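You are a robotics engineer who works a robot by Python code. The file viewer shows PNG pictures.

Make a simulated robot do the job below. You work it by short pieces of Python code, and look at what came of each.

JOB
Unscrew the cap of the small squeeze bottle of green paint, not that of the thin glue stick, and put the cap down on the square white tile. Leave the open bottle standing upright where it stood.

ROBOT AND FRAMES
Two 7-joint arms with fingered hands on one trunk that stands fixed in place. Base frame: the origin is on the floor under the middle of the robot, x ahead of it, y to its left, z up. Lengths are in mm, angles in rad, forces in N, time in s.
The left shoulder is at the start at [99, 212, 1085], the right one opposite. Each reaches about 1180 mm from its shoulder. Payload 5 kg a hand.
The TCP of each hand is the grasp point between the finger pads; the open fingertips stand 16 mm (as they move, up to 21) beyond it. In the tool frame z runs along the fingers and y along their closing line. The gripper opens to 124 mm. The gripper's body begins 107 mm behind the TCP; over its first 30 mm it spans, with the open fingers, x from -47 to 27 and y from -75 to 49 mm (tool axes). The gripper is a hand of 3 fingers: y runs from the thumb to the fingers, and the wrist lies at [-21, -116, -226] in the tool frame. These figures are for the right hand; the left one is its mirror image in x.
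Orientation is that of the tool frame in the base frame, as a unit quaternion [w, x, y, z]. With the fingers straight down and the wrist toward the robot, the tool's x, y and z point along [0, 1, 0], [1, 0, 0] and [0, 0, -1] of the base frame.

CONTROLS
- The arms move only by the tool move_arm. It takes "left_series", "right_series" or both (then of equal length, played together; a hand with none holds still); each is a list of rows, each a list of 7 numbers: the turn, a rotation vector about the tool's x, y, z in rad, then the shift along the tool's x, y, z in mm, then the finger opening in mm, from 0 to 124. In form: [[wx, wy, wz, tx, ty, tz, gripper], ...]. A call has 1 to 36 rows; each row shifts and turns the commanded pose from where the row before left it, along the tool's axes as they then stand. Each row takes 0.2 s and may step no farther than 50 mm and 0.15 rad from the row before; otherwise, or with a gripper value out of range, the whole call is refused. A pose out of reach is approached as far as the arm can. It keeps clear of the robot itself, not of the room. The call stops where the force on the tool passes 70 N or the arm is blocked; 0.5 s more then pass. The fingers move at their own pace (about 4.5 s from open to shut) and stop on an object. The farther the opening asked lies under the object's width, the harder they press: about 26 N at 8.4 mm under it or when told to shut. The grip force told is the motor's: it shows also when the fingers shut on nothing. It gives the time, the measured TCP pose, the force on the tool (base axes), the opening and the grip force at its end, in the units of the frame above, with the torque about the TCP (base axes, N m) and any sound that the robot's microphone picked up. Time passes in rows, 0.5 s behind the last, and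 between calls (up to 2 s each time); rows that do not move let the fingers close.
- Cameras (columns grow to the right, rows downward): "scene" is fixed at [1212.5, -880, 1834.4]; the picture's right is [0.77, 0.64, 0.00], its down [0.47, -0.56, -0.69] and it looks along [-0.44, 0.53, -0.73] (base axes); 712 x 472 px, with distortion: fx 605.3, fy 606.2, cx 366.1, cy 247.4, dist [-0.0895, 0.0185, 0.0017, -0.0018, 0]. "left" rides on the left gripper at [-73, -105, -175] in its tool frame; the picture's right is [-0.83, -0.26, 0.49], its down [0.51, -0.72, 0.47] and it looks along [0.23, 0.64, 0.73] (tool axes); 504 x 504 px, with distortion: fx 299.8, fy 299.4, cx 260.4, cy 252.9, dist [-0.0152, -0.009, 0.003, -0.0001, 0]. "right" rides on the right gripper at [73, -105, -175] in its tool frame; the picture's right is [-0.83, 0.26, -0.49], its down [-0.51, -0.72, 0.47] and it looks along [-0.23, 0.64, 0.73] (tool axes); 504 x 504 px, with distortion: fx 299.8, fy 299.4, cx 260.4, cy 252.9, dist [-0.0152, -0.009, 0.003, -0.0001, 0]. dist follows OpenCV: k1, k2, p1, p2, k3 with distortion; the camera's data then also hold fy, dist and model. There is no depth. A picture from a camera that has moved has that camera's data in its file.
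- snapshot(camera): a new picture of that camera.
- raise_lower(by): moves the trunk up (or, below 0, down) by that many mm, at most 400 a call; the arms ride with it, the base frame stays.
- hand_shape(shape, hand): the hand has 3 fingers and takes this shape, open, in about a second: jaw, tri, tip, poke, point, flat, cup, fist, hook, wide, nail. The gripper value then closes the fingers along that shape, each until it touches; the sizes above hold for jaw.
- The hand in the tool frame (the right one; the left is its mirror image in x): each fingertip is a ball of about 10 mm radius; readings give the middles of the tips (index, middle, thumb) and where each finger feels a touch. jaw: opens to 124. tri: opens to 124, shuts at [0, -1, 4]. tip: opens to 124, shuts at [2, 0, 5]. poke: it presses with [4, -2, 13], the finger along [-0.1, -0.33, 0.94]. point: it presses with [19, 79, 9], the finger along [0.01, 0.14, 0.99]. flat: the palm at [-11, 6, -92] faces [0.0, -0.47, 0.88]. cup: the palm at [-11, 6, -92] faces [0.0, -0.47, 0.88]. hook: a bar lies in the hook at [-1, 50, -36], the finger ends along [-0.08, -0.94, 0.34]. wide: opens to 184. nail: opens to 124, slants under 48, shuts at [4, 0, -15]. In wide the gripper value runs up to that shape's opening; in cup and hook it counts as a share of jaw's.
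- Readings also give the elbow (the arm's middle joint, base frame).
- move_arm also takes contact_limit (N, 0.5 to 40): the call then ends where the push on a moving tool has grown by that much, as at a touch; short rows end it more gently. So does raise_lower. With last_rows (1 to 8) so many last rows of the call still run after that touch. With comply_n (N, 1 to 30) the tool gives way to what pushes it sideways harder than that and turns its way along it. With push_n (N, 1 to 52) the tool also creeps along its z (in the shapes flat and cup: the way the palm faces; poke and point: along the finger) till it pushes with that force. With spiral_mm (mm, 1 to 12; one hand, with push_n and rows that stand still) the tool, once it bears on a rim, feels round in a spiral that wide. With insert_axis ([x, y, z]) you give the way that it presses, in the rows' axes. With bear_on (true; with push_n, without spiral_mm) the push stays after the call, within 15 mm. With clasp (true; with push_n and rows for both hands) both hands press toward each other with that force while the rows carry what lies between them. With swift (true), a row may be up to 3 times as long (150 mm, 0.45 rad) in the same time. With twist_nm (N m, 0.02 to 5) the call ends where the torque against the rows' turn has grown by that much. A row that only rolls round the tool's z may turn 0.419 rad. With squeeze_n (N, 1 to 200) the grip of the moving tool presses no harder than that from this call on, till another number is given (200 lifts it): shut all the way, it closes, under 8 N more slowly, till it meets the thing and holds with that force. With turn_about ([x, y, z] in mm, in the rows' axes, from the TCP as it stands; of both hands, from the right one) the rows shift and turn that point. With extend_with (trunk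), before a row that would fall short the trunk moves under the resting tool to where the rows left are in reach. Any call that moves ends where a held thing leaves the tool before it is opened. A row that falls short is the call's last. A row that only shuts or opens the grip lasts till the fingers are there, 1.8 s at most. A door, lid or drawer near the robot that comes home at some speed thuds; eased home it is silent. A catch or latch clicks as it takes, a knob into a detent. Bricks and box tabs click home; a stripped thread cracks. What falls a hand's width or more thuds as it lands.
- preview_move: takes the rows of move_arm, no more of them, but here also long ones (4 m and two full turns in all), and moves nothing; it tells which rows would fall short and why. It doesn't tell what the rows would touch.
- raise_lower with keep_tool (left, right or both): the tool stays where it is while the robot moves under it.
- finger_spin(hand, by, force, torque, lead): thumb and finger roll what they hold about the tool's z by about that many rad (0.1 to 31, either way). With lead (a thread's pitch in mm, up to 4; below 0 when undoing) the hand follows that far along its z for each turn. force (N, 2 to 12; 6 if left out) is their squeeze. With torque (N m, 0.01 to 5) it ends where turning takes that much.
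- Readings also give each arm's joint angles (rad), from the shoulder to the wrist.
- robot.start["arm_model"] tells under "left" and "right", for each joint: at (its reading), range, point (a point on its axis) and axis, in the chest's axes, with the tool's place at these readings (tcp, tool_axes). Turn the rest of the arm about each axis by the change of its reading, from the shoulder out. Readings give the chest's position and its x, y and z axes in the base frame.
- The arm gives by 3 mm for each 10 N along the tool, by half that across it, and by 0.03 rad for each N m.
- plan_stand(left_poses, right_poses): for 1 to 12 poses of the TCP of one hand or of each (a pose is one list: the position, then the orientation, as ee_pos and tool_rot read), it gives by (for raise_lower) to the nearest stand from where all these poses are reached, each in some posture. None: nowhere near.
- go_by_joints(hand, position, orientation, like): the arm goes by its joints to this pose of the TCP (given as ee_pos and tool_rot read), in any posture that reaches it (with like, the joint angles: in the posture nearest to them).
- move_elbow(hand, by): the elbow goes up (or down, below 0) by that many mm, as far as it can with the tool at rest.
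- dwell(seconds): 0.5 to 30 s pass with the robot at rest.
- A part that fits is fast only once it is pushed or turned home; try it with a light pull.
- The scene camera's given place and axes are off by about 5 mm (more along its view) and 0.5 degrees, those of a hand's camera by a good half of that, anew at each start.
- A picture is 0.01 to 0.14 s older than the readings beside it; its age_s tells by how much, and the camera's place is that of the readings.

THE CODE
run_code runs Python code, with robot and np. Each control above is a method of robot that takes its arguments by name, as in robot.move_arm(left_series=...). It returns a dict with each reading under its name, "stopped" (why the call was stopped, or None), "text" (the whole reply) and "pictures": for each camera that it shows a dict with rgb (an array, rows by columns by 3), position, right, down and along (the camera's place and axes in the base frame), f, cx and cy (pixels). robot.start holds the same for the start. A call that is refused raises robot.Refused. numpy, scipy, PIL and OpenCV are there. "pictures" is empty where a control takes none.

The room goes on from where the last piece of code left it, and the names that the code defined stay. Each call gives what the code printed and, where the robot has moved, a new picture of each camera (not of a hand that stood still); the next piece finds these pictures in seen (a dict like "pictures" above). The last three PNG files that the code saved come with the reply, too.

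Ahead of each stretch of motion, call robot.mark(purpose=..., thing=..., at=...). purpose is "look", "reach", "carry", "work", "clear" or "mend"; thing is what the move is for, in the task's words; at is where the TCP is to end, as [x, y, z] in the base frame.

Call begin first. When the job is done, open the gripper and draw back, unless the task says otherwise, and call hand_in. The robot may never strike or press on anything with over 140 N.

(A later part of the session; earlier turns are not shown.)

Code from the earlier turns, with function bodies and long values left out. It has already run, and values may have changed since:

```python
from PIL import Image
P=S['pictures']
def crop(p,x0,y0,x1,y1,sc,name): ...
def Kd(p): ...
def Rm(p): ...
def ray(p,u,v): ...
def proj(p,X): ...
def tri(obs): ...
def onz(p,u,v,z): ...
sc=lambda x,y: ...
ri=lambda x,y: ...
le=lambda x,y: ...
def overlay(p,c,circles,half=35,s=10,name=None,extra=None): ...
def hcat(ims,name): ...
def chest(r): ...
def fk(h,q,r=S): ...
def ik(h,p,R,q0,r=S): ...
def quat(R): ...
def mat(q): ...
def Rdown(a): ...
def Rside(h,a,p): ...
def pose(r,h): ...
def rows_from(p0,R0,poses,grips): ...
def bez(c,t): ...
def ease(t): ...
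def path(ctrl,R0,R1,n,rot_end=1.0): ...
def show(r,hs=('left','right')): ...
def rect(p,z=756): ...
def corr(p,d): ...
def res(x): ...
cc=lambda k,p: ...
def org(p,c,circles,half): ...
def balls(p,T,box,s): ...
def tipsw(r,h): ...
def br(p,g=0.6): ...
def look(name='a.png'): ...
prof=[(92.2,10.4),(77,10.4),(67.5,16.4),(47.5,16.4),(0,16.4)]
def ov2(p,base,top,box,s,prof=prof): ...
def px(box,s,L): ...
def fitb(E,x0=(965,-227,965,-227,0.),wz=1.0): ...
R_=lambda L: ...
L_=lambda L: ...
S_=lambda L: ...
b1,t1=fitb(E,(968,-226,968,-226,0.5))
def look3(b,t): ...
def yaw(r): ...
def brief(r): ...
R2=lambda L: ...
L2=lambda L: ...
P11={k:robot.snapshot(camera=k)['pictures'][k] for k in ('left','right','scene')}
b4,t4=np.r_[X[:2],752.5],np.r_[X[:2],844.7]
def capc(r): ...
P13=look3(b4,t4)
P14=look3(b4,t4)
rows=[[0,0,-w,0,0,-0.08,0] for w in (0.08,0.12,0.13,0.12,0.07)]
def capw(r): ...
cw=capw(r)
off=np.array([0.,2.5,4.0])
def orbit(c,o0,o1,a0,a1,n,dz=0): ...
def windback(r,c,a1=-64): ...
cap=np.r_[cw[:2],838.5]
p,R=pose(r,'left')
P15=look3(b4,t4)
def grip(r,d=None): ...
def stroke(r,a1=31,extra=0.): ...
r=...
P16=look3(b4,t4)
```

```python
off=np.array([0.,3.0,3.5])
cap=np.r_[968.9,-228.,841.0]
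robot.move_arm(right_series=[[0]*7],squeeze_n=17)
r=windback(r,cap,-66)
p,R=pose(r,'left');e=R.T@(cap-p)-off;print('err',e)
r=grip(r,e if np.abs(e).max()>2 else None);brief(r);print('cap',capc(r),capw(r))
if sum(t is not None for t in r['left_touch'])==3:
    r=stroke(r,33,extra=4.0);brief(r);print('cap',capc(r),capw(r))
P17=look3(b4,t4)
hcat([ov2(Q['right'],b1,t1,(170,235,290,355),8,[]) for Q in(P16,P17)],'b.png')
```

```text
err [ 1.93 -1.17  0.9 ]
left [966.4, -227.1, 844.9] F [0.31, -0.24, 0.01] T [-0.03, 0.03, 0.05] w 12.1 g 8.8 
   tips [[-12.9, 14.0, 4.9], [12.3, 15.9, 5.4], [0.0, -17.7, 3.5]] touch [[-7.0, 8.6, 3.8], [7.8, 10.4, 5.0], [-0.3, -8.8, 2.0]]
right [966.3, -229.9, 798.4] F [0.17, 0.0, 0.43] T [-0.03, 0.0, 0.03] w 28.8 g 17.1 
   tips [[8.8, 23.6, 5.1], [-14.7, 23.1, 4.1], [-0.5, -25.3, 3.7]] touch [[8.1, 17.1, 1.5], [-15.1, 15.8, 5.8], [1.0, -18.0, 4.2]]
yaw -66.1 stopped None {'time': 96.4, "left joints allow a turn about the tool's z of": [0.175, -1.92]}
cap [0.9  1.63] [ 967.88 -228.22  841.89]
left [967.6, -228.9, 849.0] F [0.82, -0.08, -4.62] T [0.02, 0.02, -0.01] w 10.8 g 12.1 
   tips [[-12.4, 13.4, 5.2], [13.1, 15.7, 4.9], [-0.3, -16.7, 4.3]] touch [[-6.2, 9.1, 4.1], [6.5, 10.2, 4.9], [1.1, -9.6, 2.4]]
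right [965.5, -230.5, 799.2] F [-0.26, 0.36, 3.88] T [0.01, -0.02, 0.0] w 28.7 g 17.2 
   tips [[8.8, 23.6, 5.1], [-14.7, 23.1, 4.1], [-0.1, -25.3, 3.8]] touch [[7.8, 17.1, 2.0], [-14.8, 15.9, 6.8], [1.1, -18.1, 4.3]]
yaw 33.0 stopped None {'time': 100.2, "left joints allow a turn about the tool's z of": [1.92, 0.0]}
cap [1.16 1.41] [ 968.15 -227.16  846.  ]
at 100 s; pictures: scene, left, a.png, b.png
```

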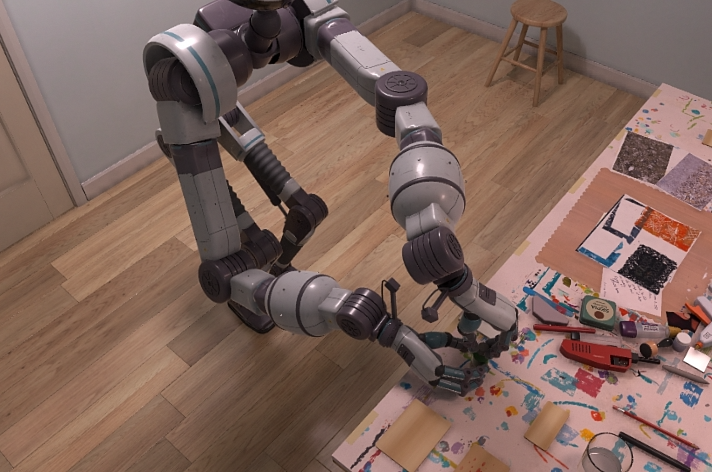

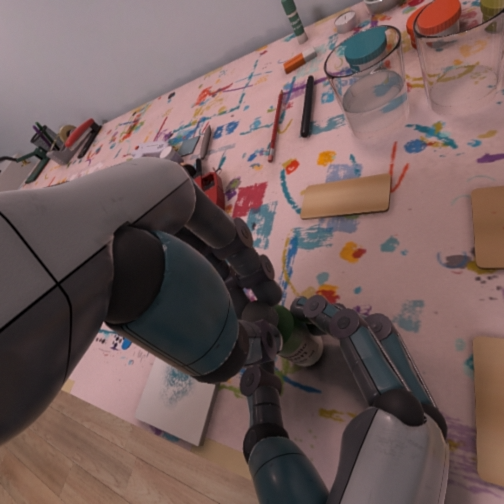

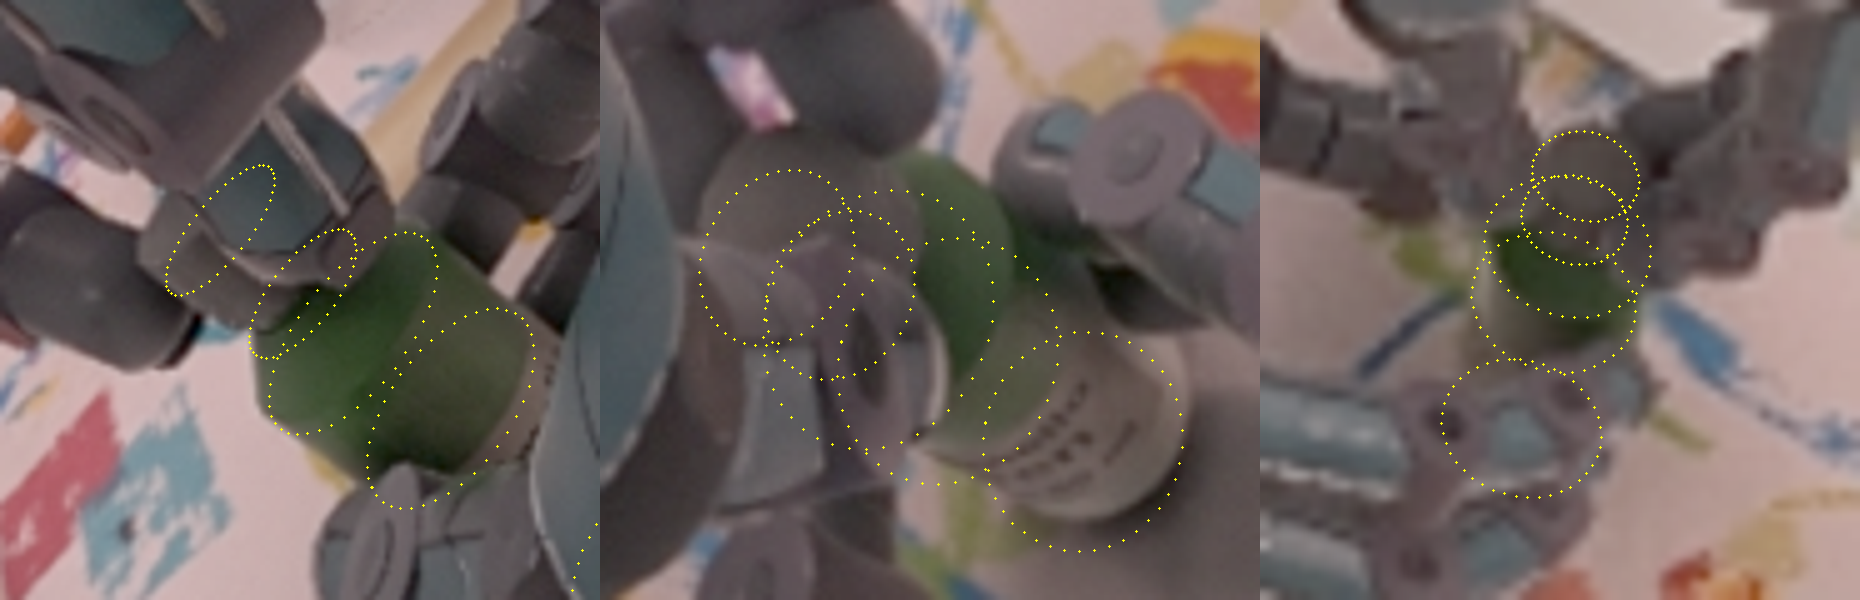

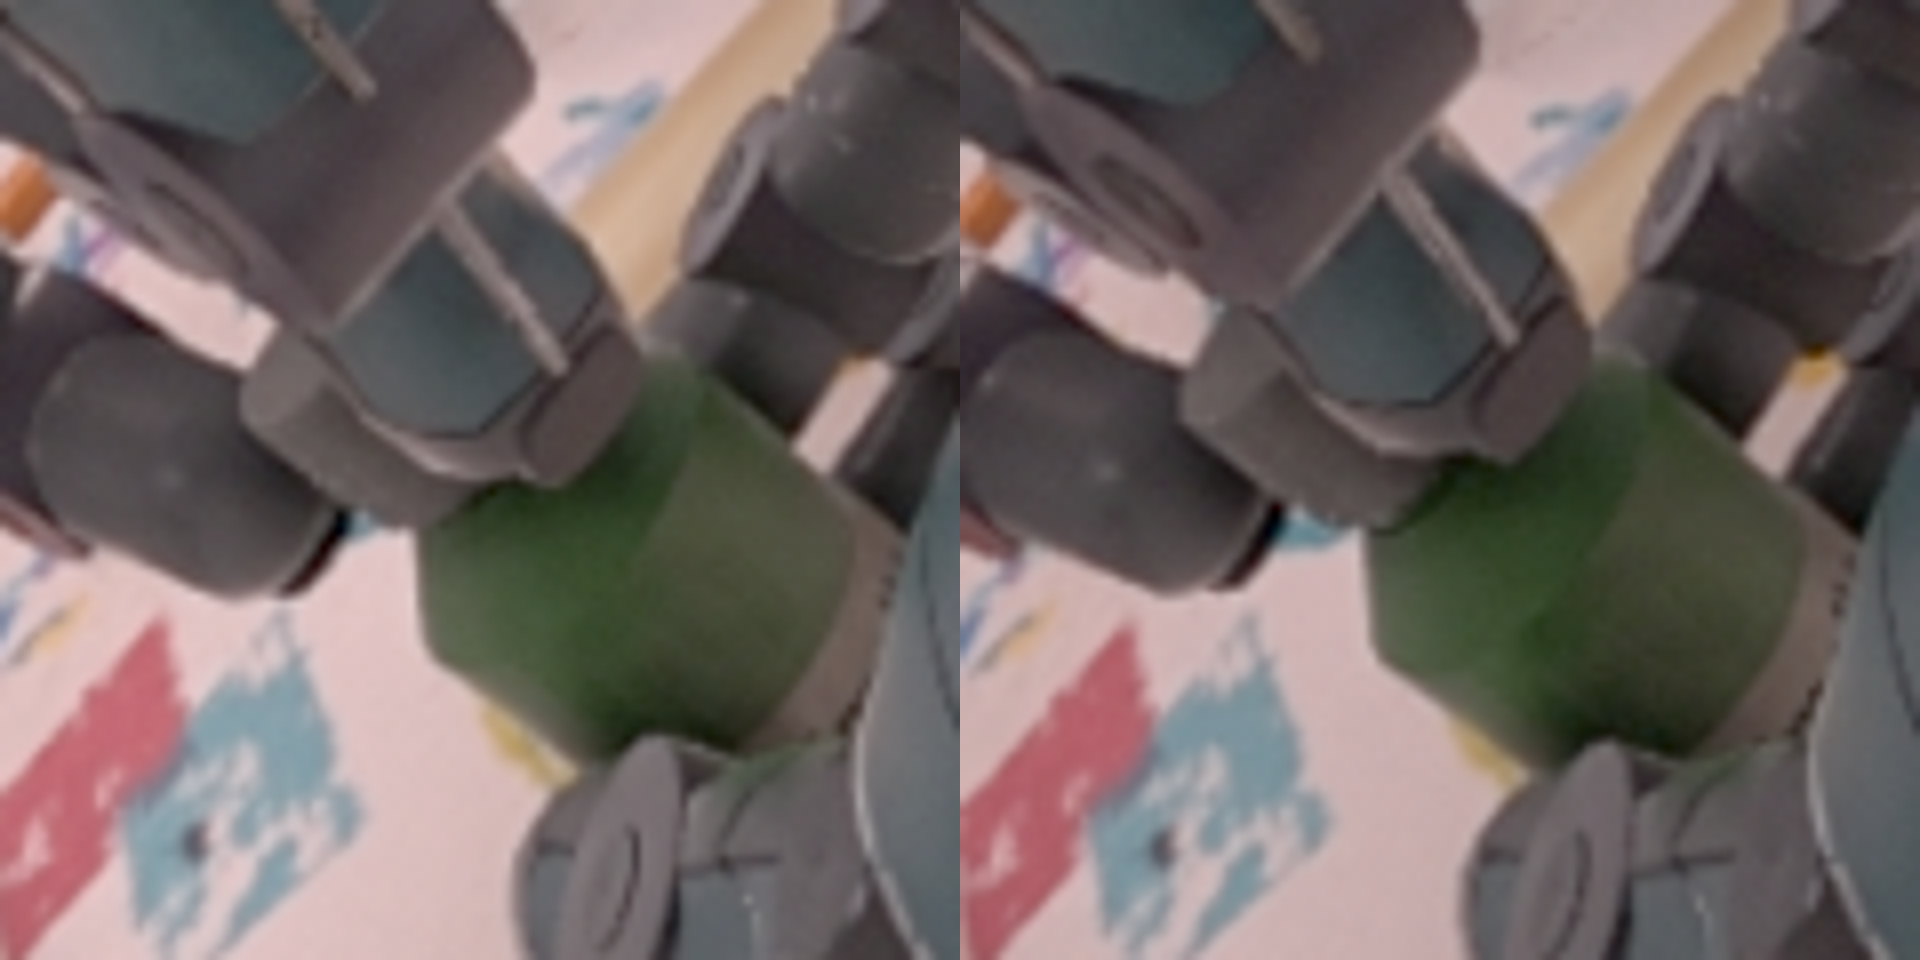

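```python
def cycle(r,z):
    cap=np.r_[capw(r)[:2]*0.5+0.5*np.array([968.3,-228.]),z]
    r=windback(r,cap-[0,0,1],-66)
    p,R=pose(r,'left');e=R.T@(cap-p)-off;print('err',e)
    r=grip(r,e if np.abs(e).max()>2 else None);brief(r);print('cap',capc(r),capw(r))
    if sum(t is not None for t in r['left_touch'])==3:
        r=stroke(r,32,extra=3.5);brief(r);print('cap',capc(r),capw(r))
    return r
r=cycle(r,842.3)
P18=look3(b4,t4)
hcat([ov2(Q['right'],b1,t1,(170,235,290,355),8,[]) for Q in(P17,P18)],'b.png')
```

```text
err [0.65 0.79 0.38]
left [966.1, -224.4, 845.9] F [0.42, -0.55, -0.12] T [-0.07, 0.02, 0.01] w 10.1 g 9.1 
   tips [[-12.6, 15.1, 5.2], [11.8, 16.4, 4.8], [-0.4, -16.8, 4.0]] touch [[-8.3, 10.5, 6.2], [7.0, 9.8, 3.9], [-0.8, -7.8, 2.9]]
right [965.4, -229.7, 796.7] F [-0.21, 0.53, 1.2] T [-0.07, 0.0, 0.0] w 28.8 g 17.4 
   tips [[8.0, 22.8, 4.2], [-15.5, 23.3, 4.8], [-0.1, -25.0, 4.1]] touch [[6.7, 17.7, 2.6], [-14.8, 16.0, 8.1], [0.1, -18.4, 3.7]]
yaw -65.9 stopped None {'time': 106.6, "left joints allow a turn about the tool's z of": [0.175, -1.92]}
cap [-0.38  2.41] [ 966.73 -226.73  842.88]
left [965.2, -228.7, 851.2] F [0.07, -0.5, 0.25] T [0.02, -0.02, 0.02] w 9.0 g 11.9 
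   tips [[-12.5, 13.4, 5.7], [13.2, 14.2, 5.0], [-0.4, -16.8, 4.0]] touch [[-6.5, 9.9, 4.9], [8.2, 10.3, 3.8], [-1.0, -8.9, 2.5]]
right [965.1, -230.3, 796.8] F [-0.54, 0.13, 1.15] T [-0.01, 0.03, 0.0] w 28.8 g 17.2 
   tips [[8.0, 22.8, 4.2], [-15.5, 23.3, 4.8], [-0.1, -25.0, 4.1]] touch [[7.2, 17.5, 2.0], [-14.8, 15.8, 7.1], [0.5, -17.5, 3.9]]
yaw 32.4 stopped None {'time': 110.2, "left joints allow a turn about the tool's z of": [1.92, -0.175]}
cap [0.82 1.68] [ 966.18 -227.1   848.2 ]
at 110 s; pictures: scene, a.png, b.png
```

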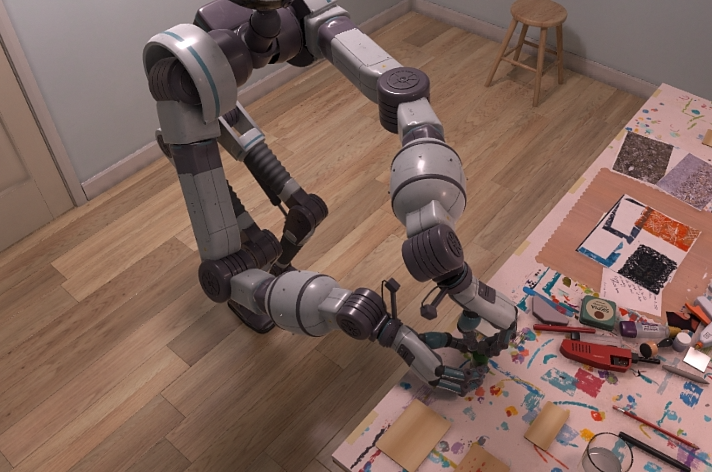

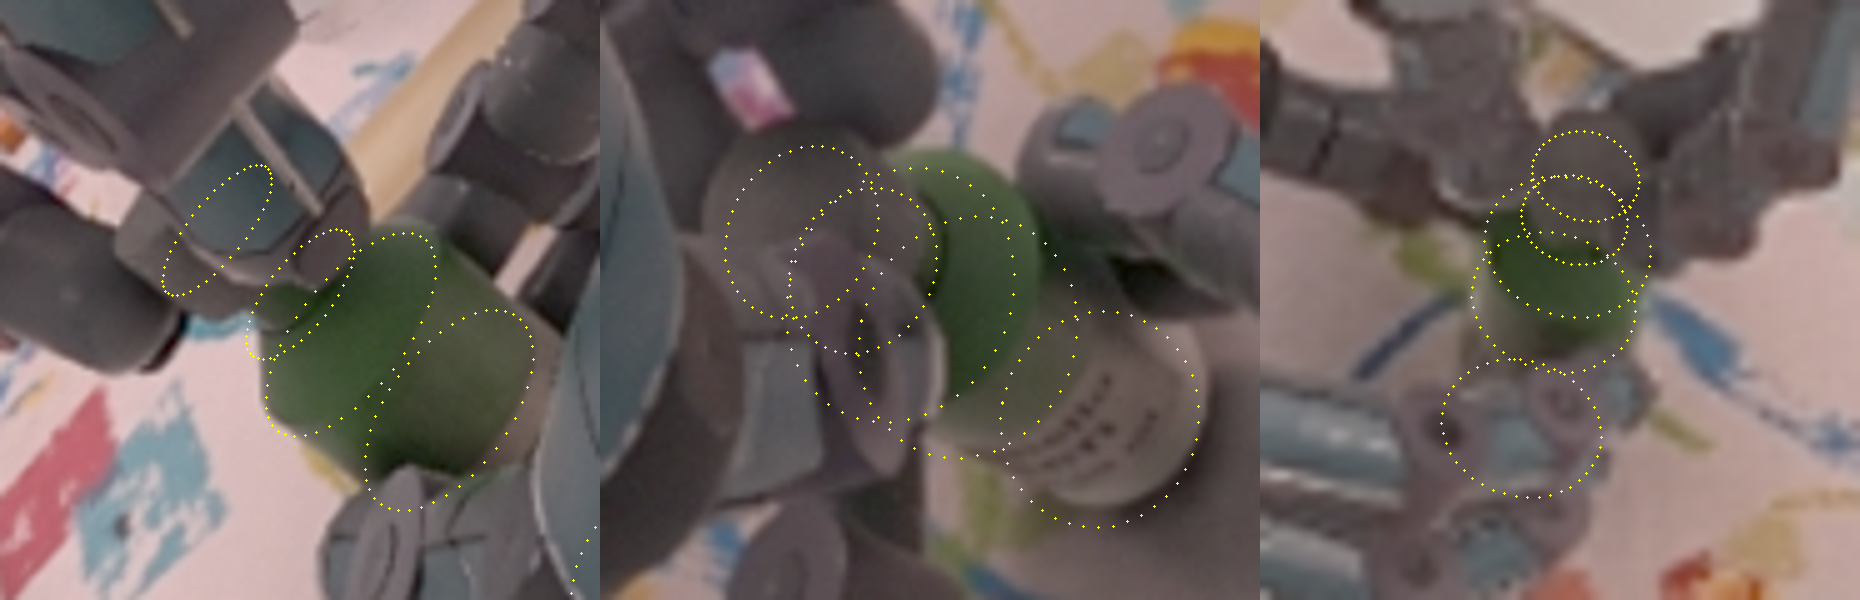

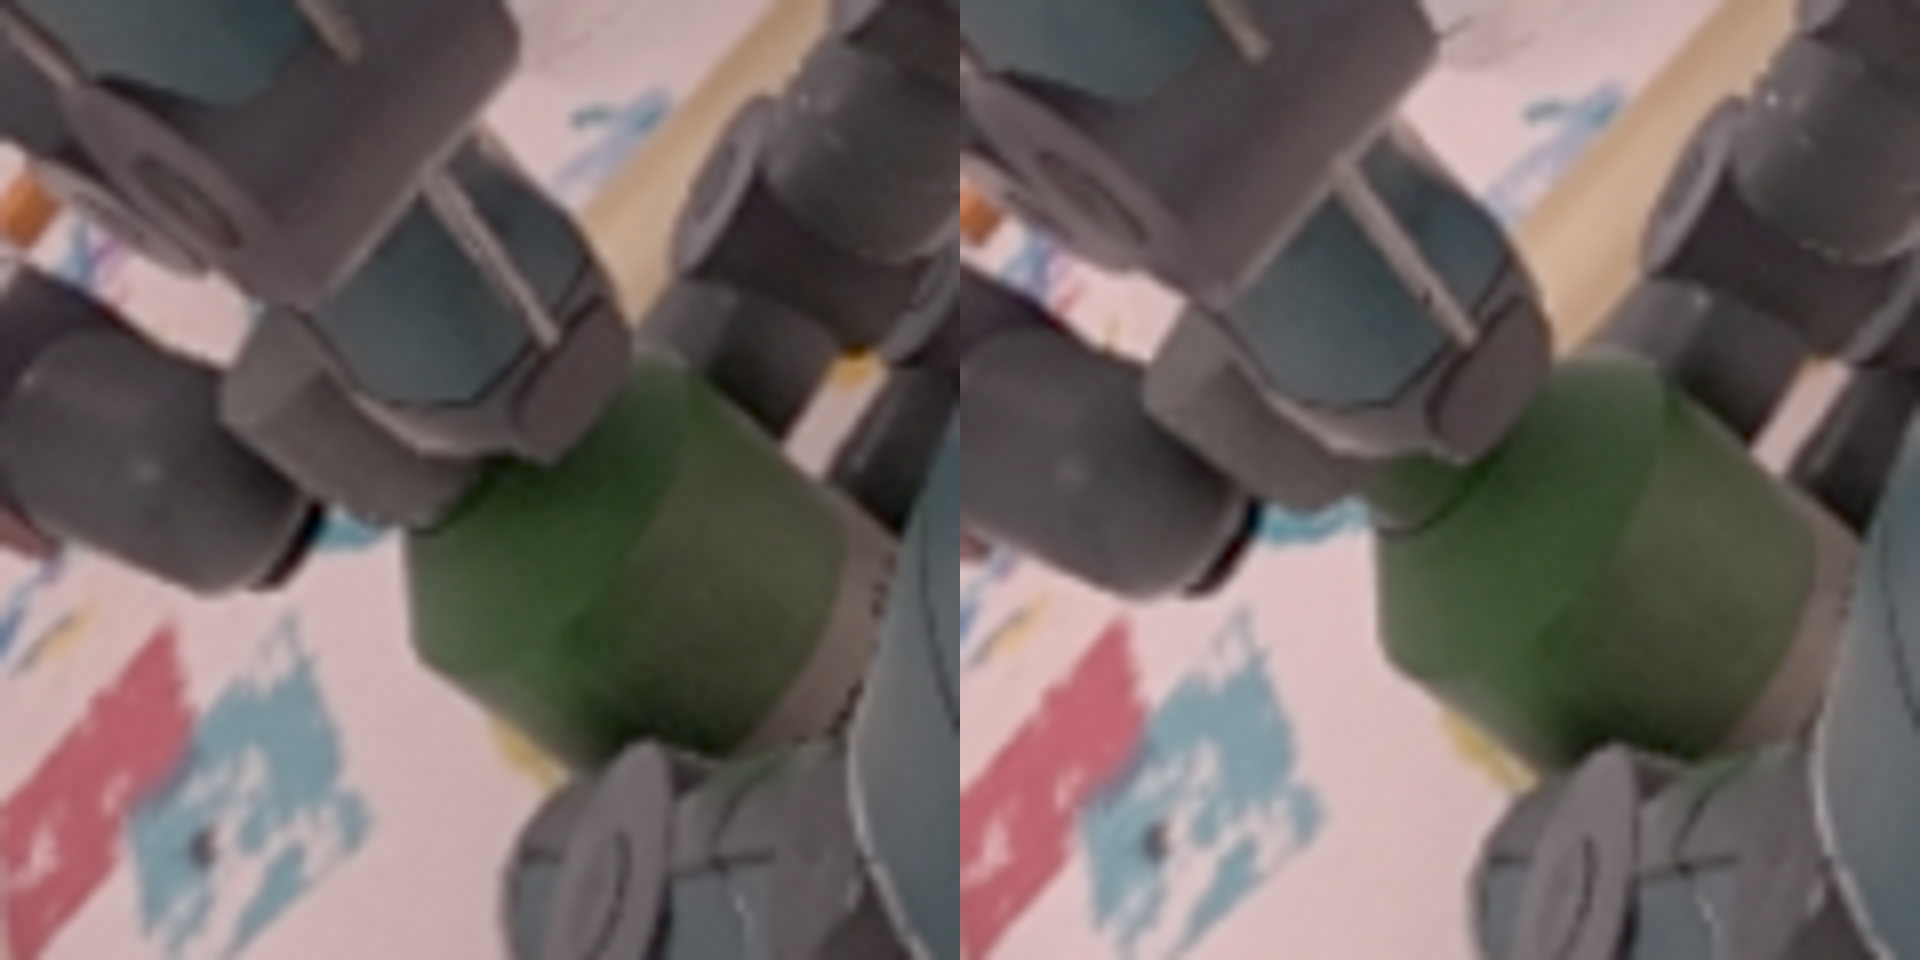

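```python
p0,R0=pose(r,'left');Rl=Rdown(-15)
tile=np.array([910.5,-91.3,760.]);tg=tile+[0,0,14]-Rl@np.r_[capc(r),0]
up=[(p0+[0,0,z],R0) for z in(3,8,15,24)]
a=up[-1][0];H=tg+[0,0,12]
ps=up+path([a,a+[-8,20,35],H+[0,0,125],H],R0,Rl,11,0.9)
for p,R in ps:print(p,np.linalg.norm(p[:2]-[966,-227]).round())
rows=rows_from(p0,R0,ps,0)
pv=robot.preview_move(left_series=rows)['text'];print(pv);assert pv.startswith('every')
robot.mark(purpose='carry',thing='cap of the green paint bottle',at=tg.tolist())
r=robot.move_arm(left_series=rows);brief(r)
P19=look3(b4,t4)
crop(br(P19['scene']),440,280,550,390,8,'b.png')
Image.fromarray(br(P19['right'])['rgb']).resize((1008,1008),Image.BICUBIC).save('c.png')
```

```text
[ 965.2 -228.7  854.2] 2.0
[ 965.2 -228.7  859.2] 2.0
[ 965.2 -228.7  866.2] 2.0
[ 965.2 -228.7  875.2] 2.0
[ 962.57 -222.21  882.84] 6.0
[ 957.17 -209.02  890.52] 20.0
[ 949.46 -190.27  894.99] 40.0
[ 940.3  -168.08  894.43] 64.0
[ 930.75 -144.98  887.5 ] 89.0
[ 922.08 -124.03  873.65] 112.0
[ 915.5  -108.14  854.26] 129.0
[911.45 -98.38 832.7 ] 140.0
[909.48 -93.62 812.56] 145.0
[908.78 -91.94 796.41] 147.0
[908.66 -91.66 786.  ] 147.0
every row is in reach
left fingertips at the last pose, as now bent (base frame): [[920.0, -106.0, 780.0], [926.0, -82.0, 781.0], [893.0, -86.0, 782.0]]
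left [909.1, -91.0, 785.4] F [-0.9, -0.9, -0.1] T [0.01, 0.0, -0.02] w 8.5 g 11.7 
   tips [[-12.5, 13.4, 5.7], [12.3, 14.9, 4.9], [1.3, -16.7, 4.4]] touch [[-7.1, 10.4, 5.1], [6.8, 10.7, 4.8], [1.7, -8.2, 4.5]]
right [965.5, -229.9, 796.7] F [0.1, 0.1, 1.4] T [-0.03, 0.0, 0.0] w 28.7 g 17.2 
   tips [[8.0, 22.8, 4.2], [-15.8, 23.9, 4.3], [-0.1, -25.0, 4.1]] touch [[8.2, 17.0, 1.6], [-15.5, 15.9, 7.0], [-0.1, -17.6, 3.6]]
yaw -15.5 stopped None {'time': 113.5, "left joints allow a turn about the tool's z of": [1.92, -1.92]}
at 113 s; pictures: scene, left, a.png, b.png, c.png
```

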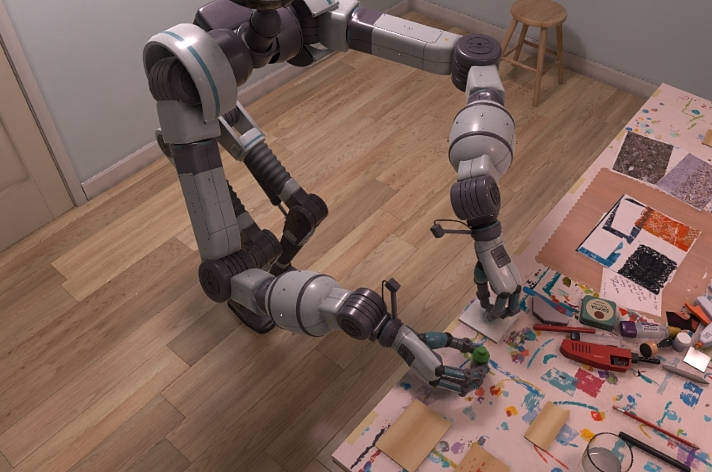

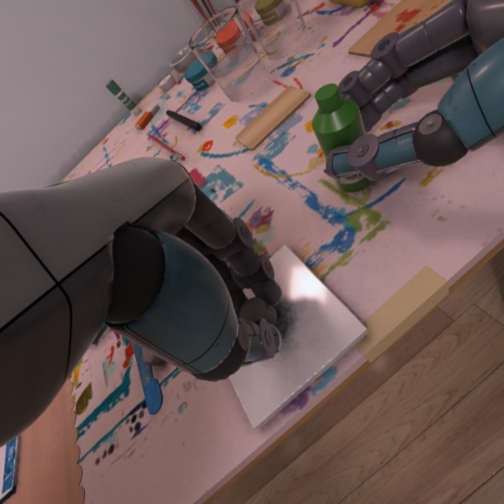

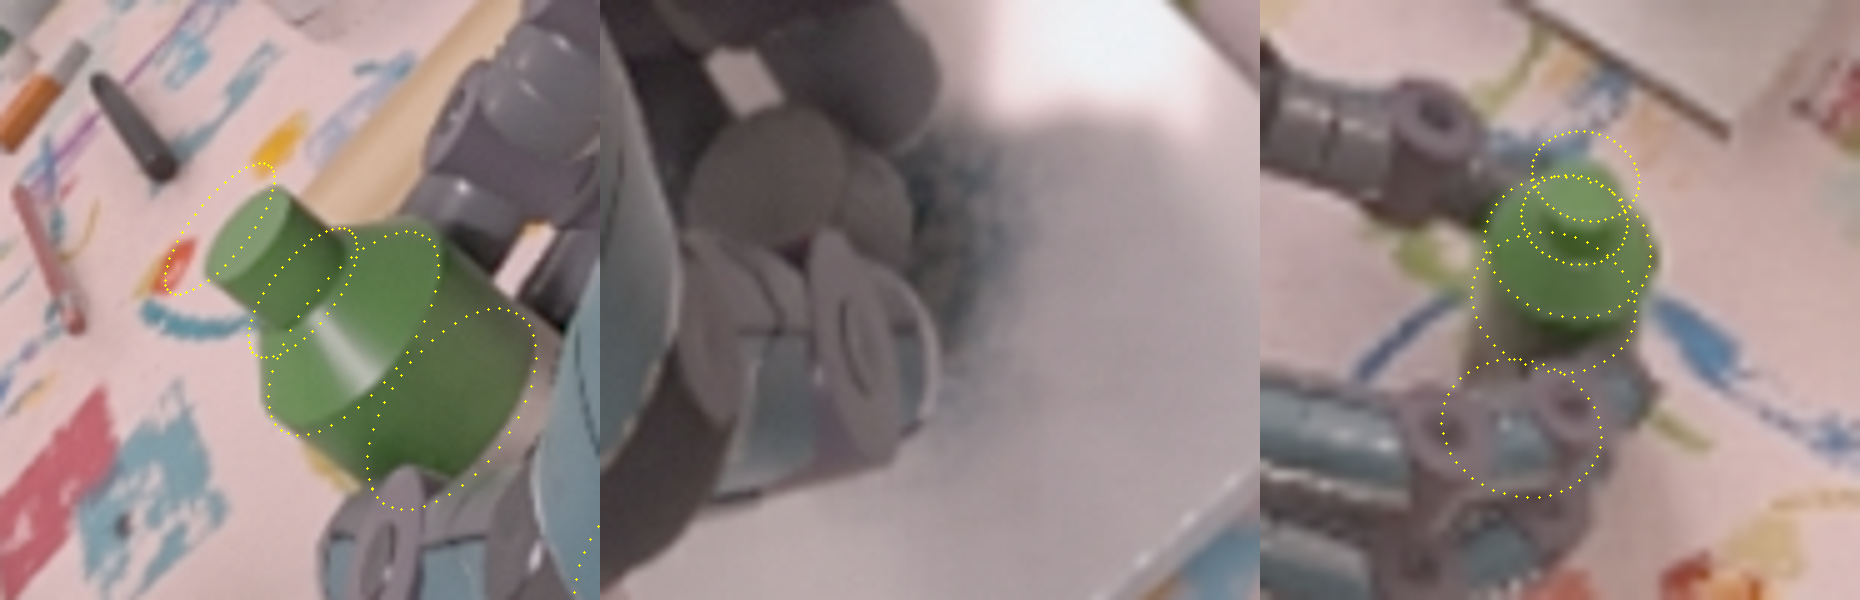

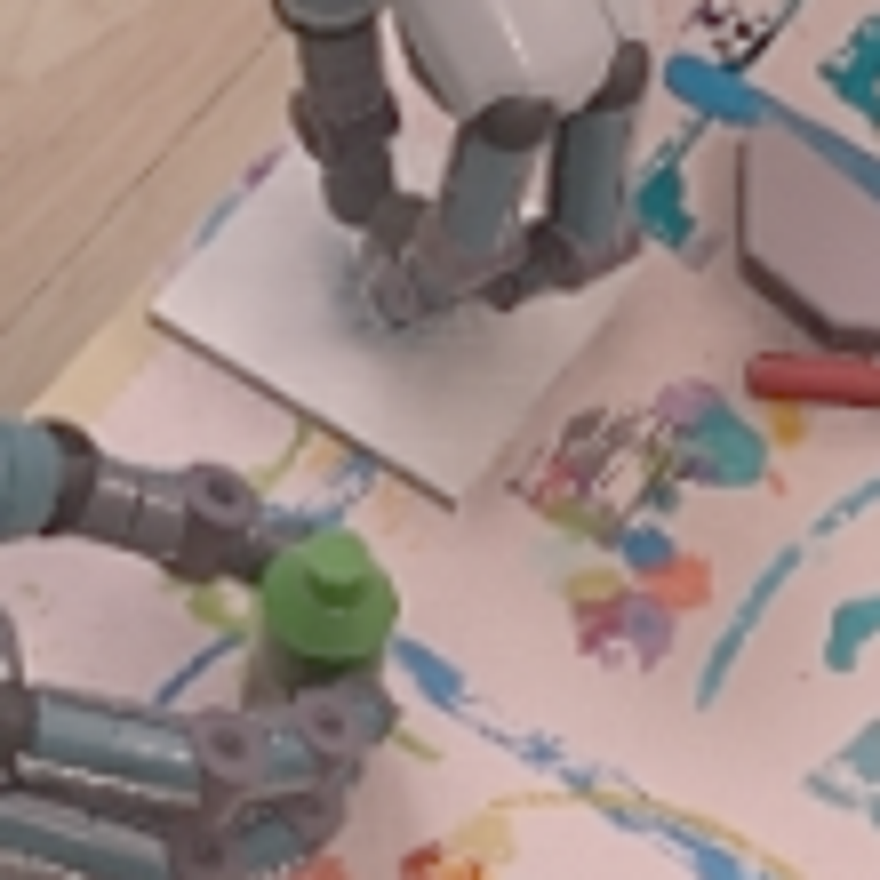

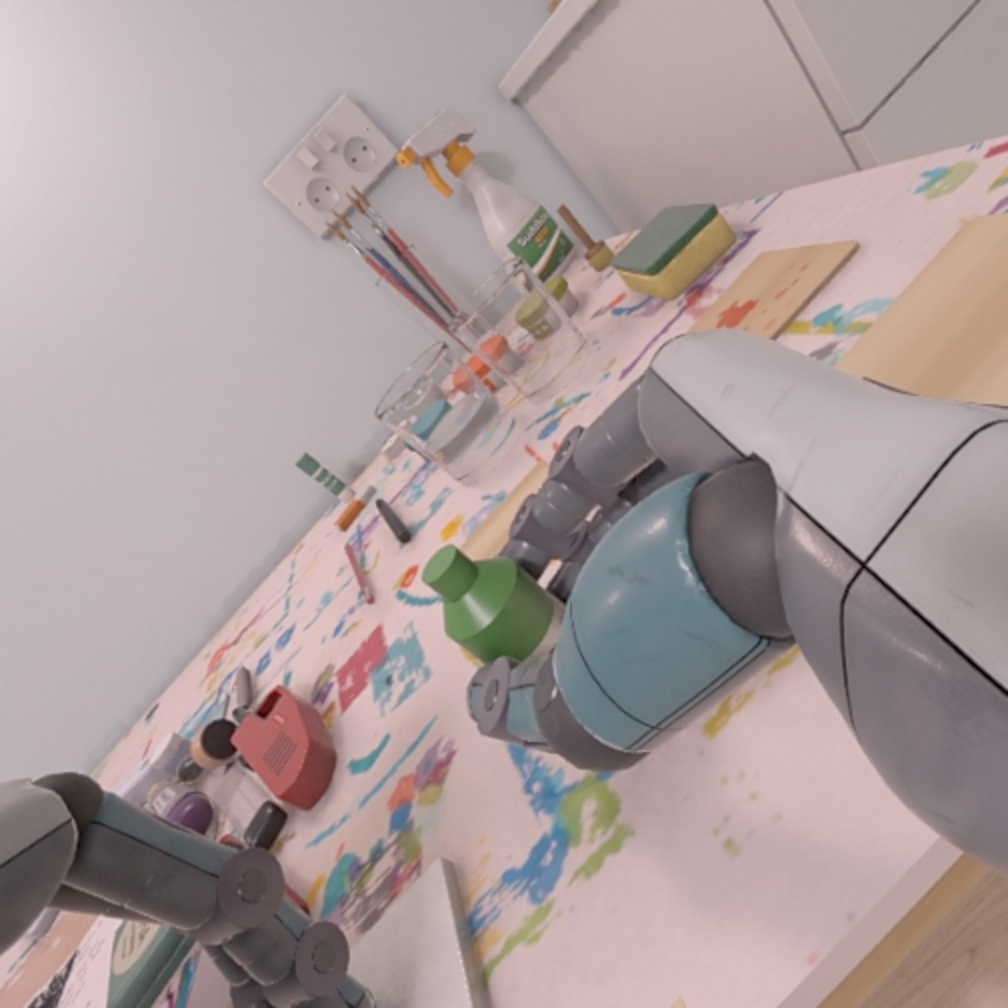

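```python
rows=[[0,0,0,0,0,d,0] for d in (3,3,2,1.5,1.5,1.2,1.2,1.2,1.2,1.2,1.2)]
r=robot.move_arm(left_series=rows,contact_limit=2.5);brief(r)
P20=look3(b4,t4)
crop(br(P20['scene']),440,280,550,390,8,'b.png')
```

```text
left [909.7, -90.9, 774.8] F [0.2, 0.0, 0.7] T [0.0, 0.01, 0.01] w 8.5 g 12.0 
   tips [[-12.5, 13.4, 5.7], [12.3, 14.9, 4.9], [1.3, -16.7, 4.4]] touch [[-7.4, 9.6, 5.2], [6.9, 10.7, 5.1], [1.3, -8.1, 4.4]]
right [965.3, -229.9, 796.7] F [0.8, -0.3, 1.7] T [0.01, 0.01, -0.01] w 28.7 g 16.9 
   tips [[8.0, 22.8, 4.2], [-15.8, 23.9, 4.3], [-0.1, -25.0, 4.1]] touch [[8.3, 16.9, 1.9], [-15.2, 16.2, 6.9], [0.4, -17.1, 4.0]]
yaw -15.4 stopped stopped in row 8 (left hand): the force on the tool changed by as much as was asked; the commanded pose now lies on the row's line, as far along as the tool got {'time': 115.5, "left joints allow a turn about the tool's z of": [1.745, -1.92]}
at 115 s; pictures: scene, left, a.png, b.png
```

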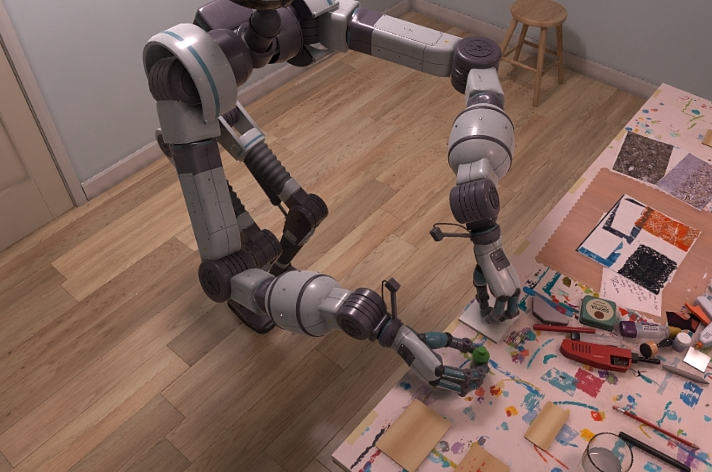

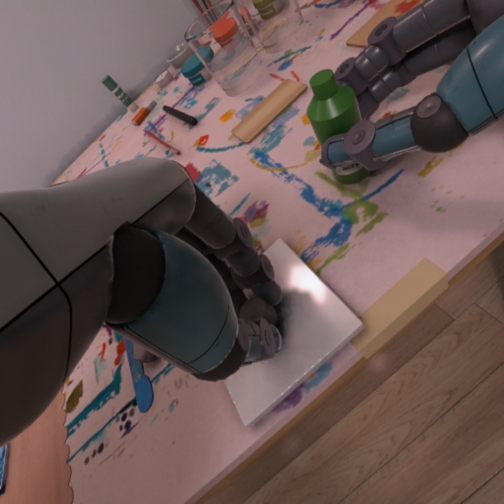

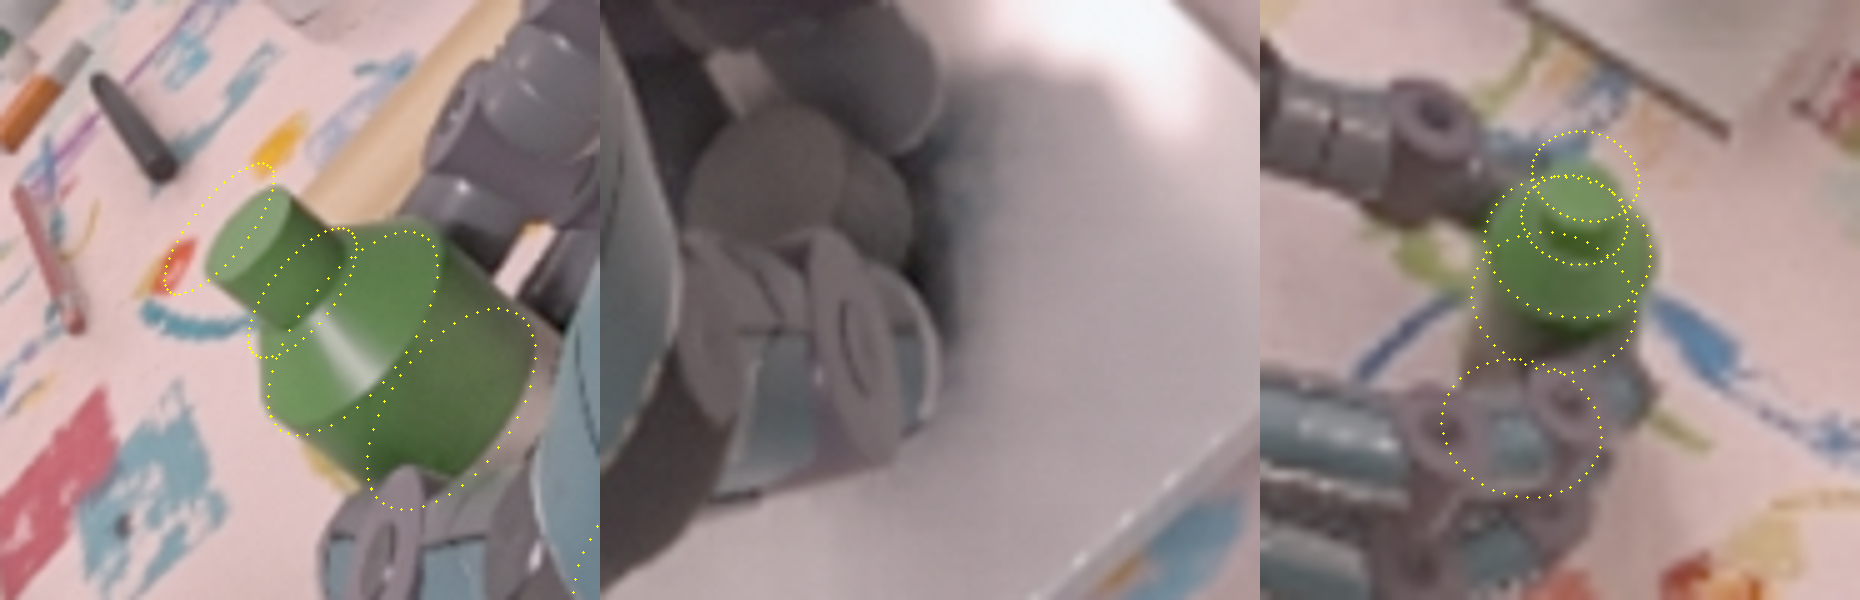

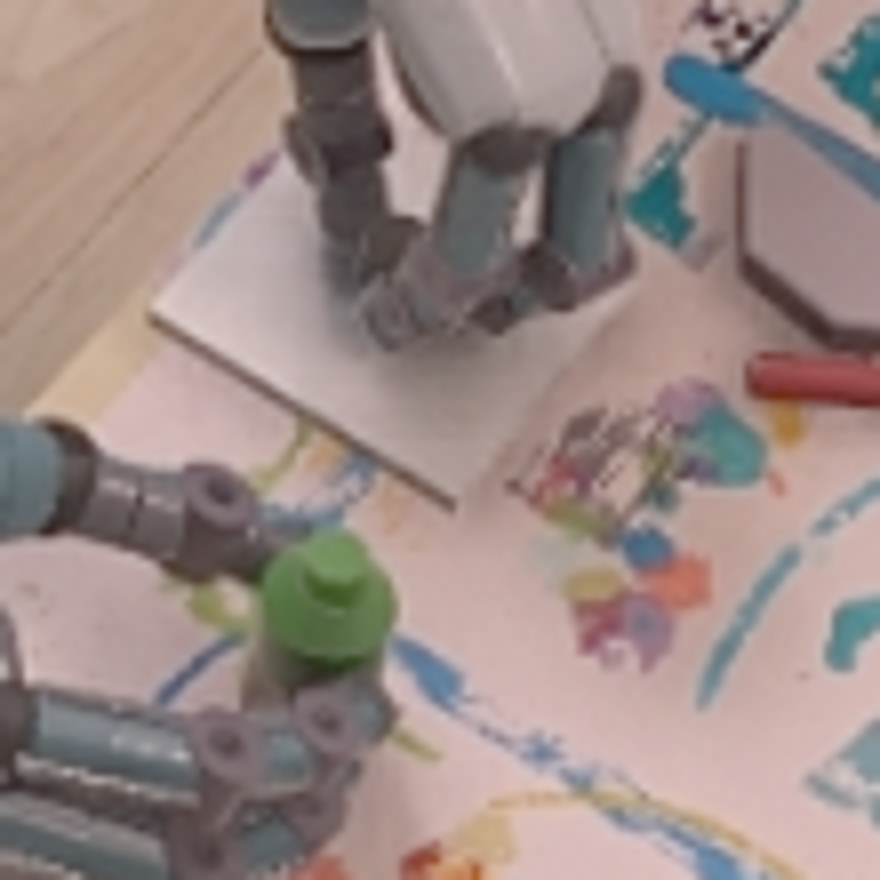

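```python
p0,R0=pose(r,'left');eL=np.array([845.,-30,930])
rowsL=[[0]*6+[32]]+rows_from(p0,R0,path([p0,p0+[0,0,70],p0+[0,0,120],eL],R0,R0,8),np.linspace(36,60,8))
p1,R1=pose(r,'right');eR=p1-135*R1[:,2]+[0,0,25]
rowsR=[[0]*6+[56]]+rows_from(p1,R1,path([p1,p1-80*R1[:,2],eR],R1,R1,8),np.linspace(60,82,8))
for pv in (robot.preview_move(left_series=rowsL)['text'],robot.preview_move(right_series=rowsR)['text']): assert pv.startswith('every'),pv
robot.mark(purpose='clear',thing='cap of the green paint bottle',at=eL.tolist())
r=robot.move_arm(left_series=rowsL);brief(r)
robot.mark(purpose='clear',thing='small squeeze bottle of green paint',at=eR.tolist())
r=robot.move_arm(right_series=rowsR);brief(r)
PF={k:robot.snapshot(camera=k)['pictures'][k] for k in ('left','right','scene')}
hcat([balls(Q['scene'],[],(370,250,712,472),3) for Q in(P,PF)],'a.png')
bs,ts=[967.35,-230.45,752],[967.35,-230.45,844.2]
hcat([ov2(cc('scene',Q['scene']),bs,ts,(440,280,550,390),8,prof[2:]) for Q in(P,PF)],'b.png')
hcat([ov2(cc(k,PF[k]),bs,ts,(0,0,504,504),2,prof[2:]) for k in('left','right')],'c.png')
```

```text
left [844.3, -29.9, 930.3] F [-0.3, -0.7, -0.2] T [0.0, 0.0, 0.0] w 57.7 g 0.1 
   tips [[-12.3, 39.1, 5.7], [11.8, 40.5, 5.1], [-0.1, -39.3, 3.6]] touch None
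right [965.6, -229.7, 796.6] F [0.3, 0.2, 0.6] T [0.04, 0.03, -0.01] w 28.8 g 17.5 
   tips [[8.0, 22.8, 4.2], [-14.9, 22.4, 5.2], [1.1, -25.1, 4.5]] touch [[7.5, 16.7, 1.7], [-13.6, 16.2, 6.6], [1.0, -17.2, 3.9]]
yaw -15.4 stopped None {'time': 118.8, "left joints allow a turn about the tool's z of": [3.142, -2.618]}
left [844.1, -29.9, 930.7] F [-0.5, -0.8, 0.5] T [0.03, 0.02, 0.01] w 59.7 g 0.0 
   tips [[-12.3, 39.1, 5.7], [11.8, 40.5, 5.1], [-0.1, -41.0, 2.4]] touch None
right [876.3, -323.8, 856.9] F [-0.5, -0.2, -1.0] T [-0.03, -0.01, 0.01] w 82.1 g 0.1 
   tips [[8.9, 49.5, 4.8], [-15.1, 50.9, 5.0], [0.2, -51.3, 4.0]] touch None
yaw -15.4 stopped None {'time': 122.3, "right joints allow a turn about the tool's z of": [2.269, -5.934]}
at 122 s; pictures: scene, right, left, b.png
```

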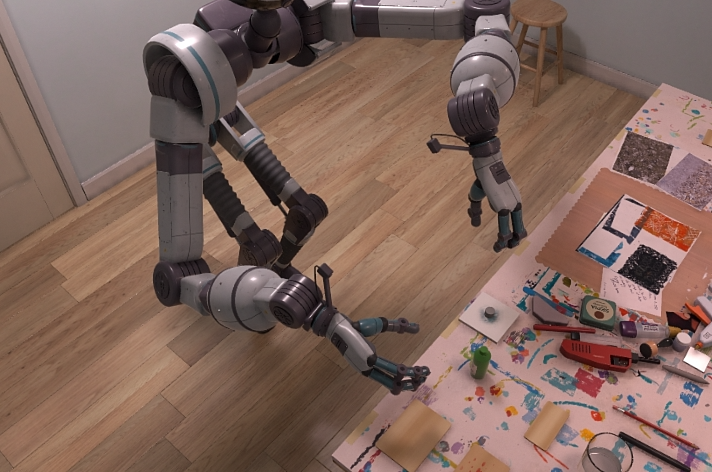

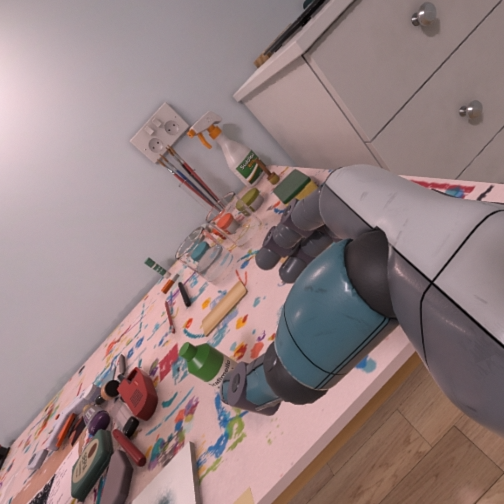

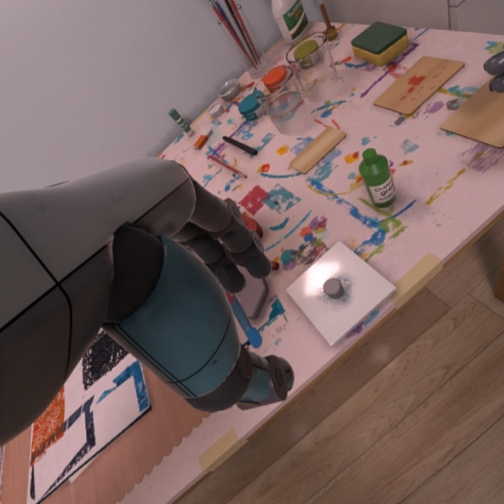

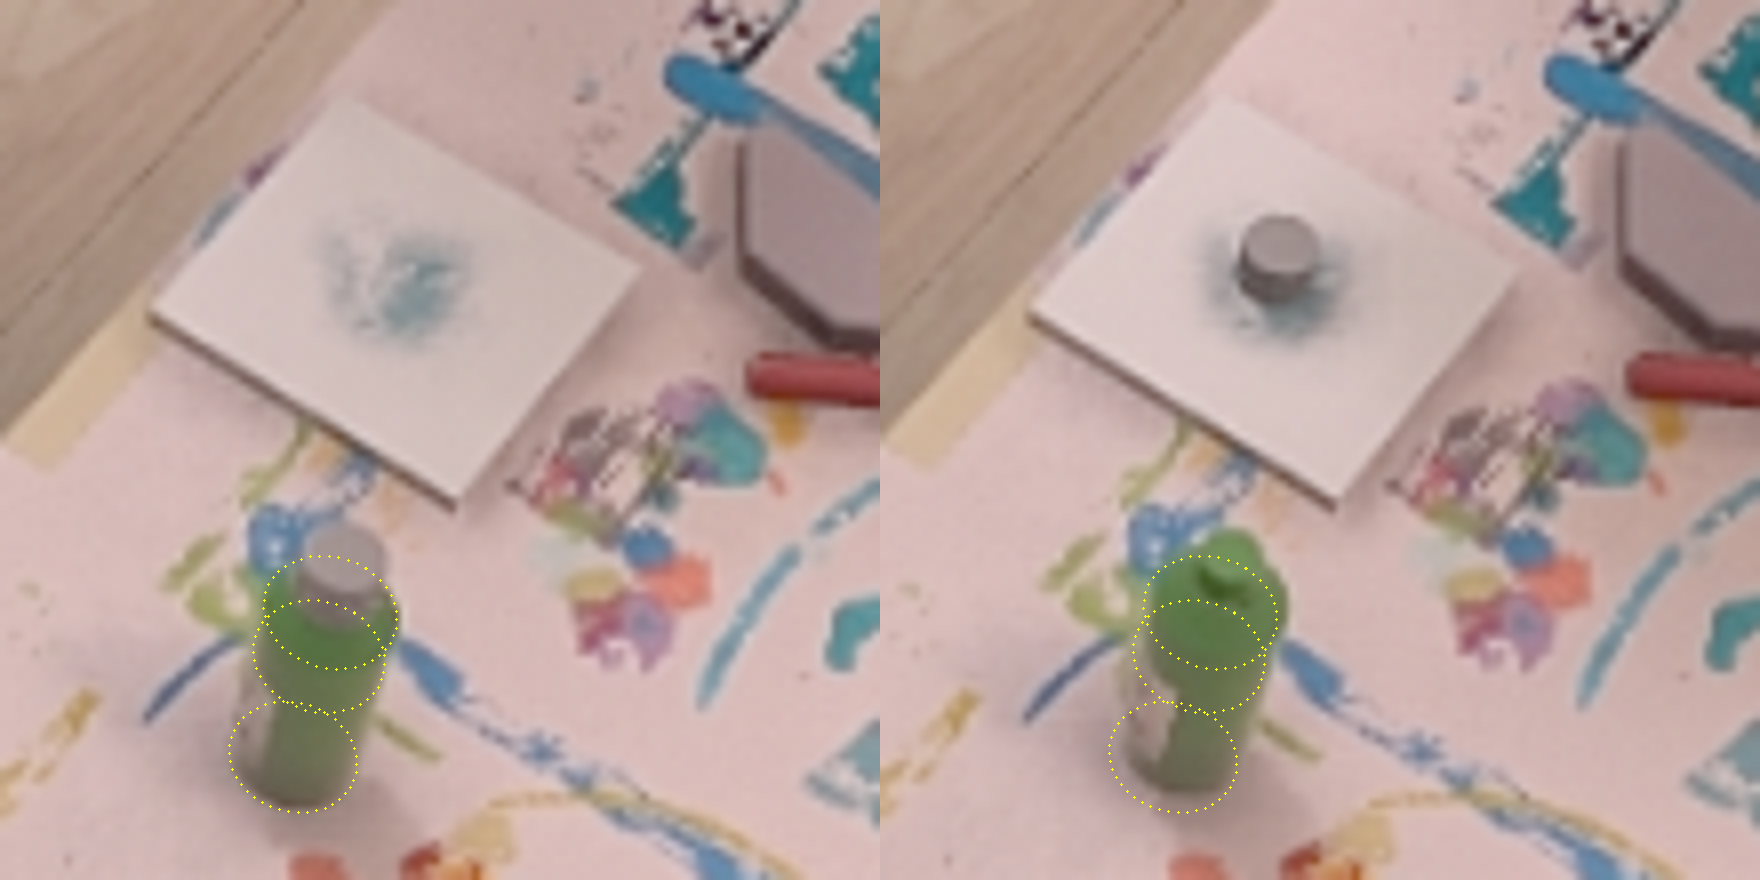

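Request:
hand_in()

```text
Handed in.
```

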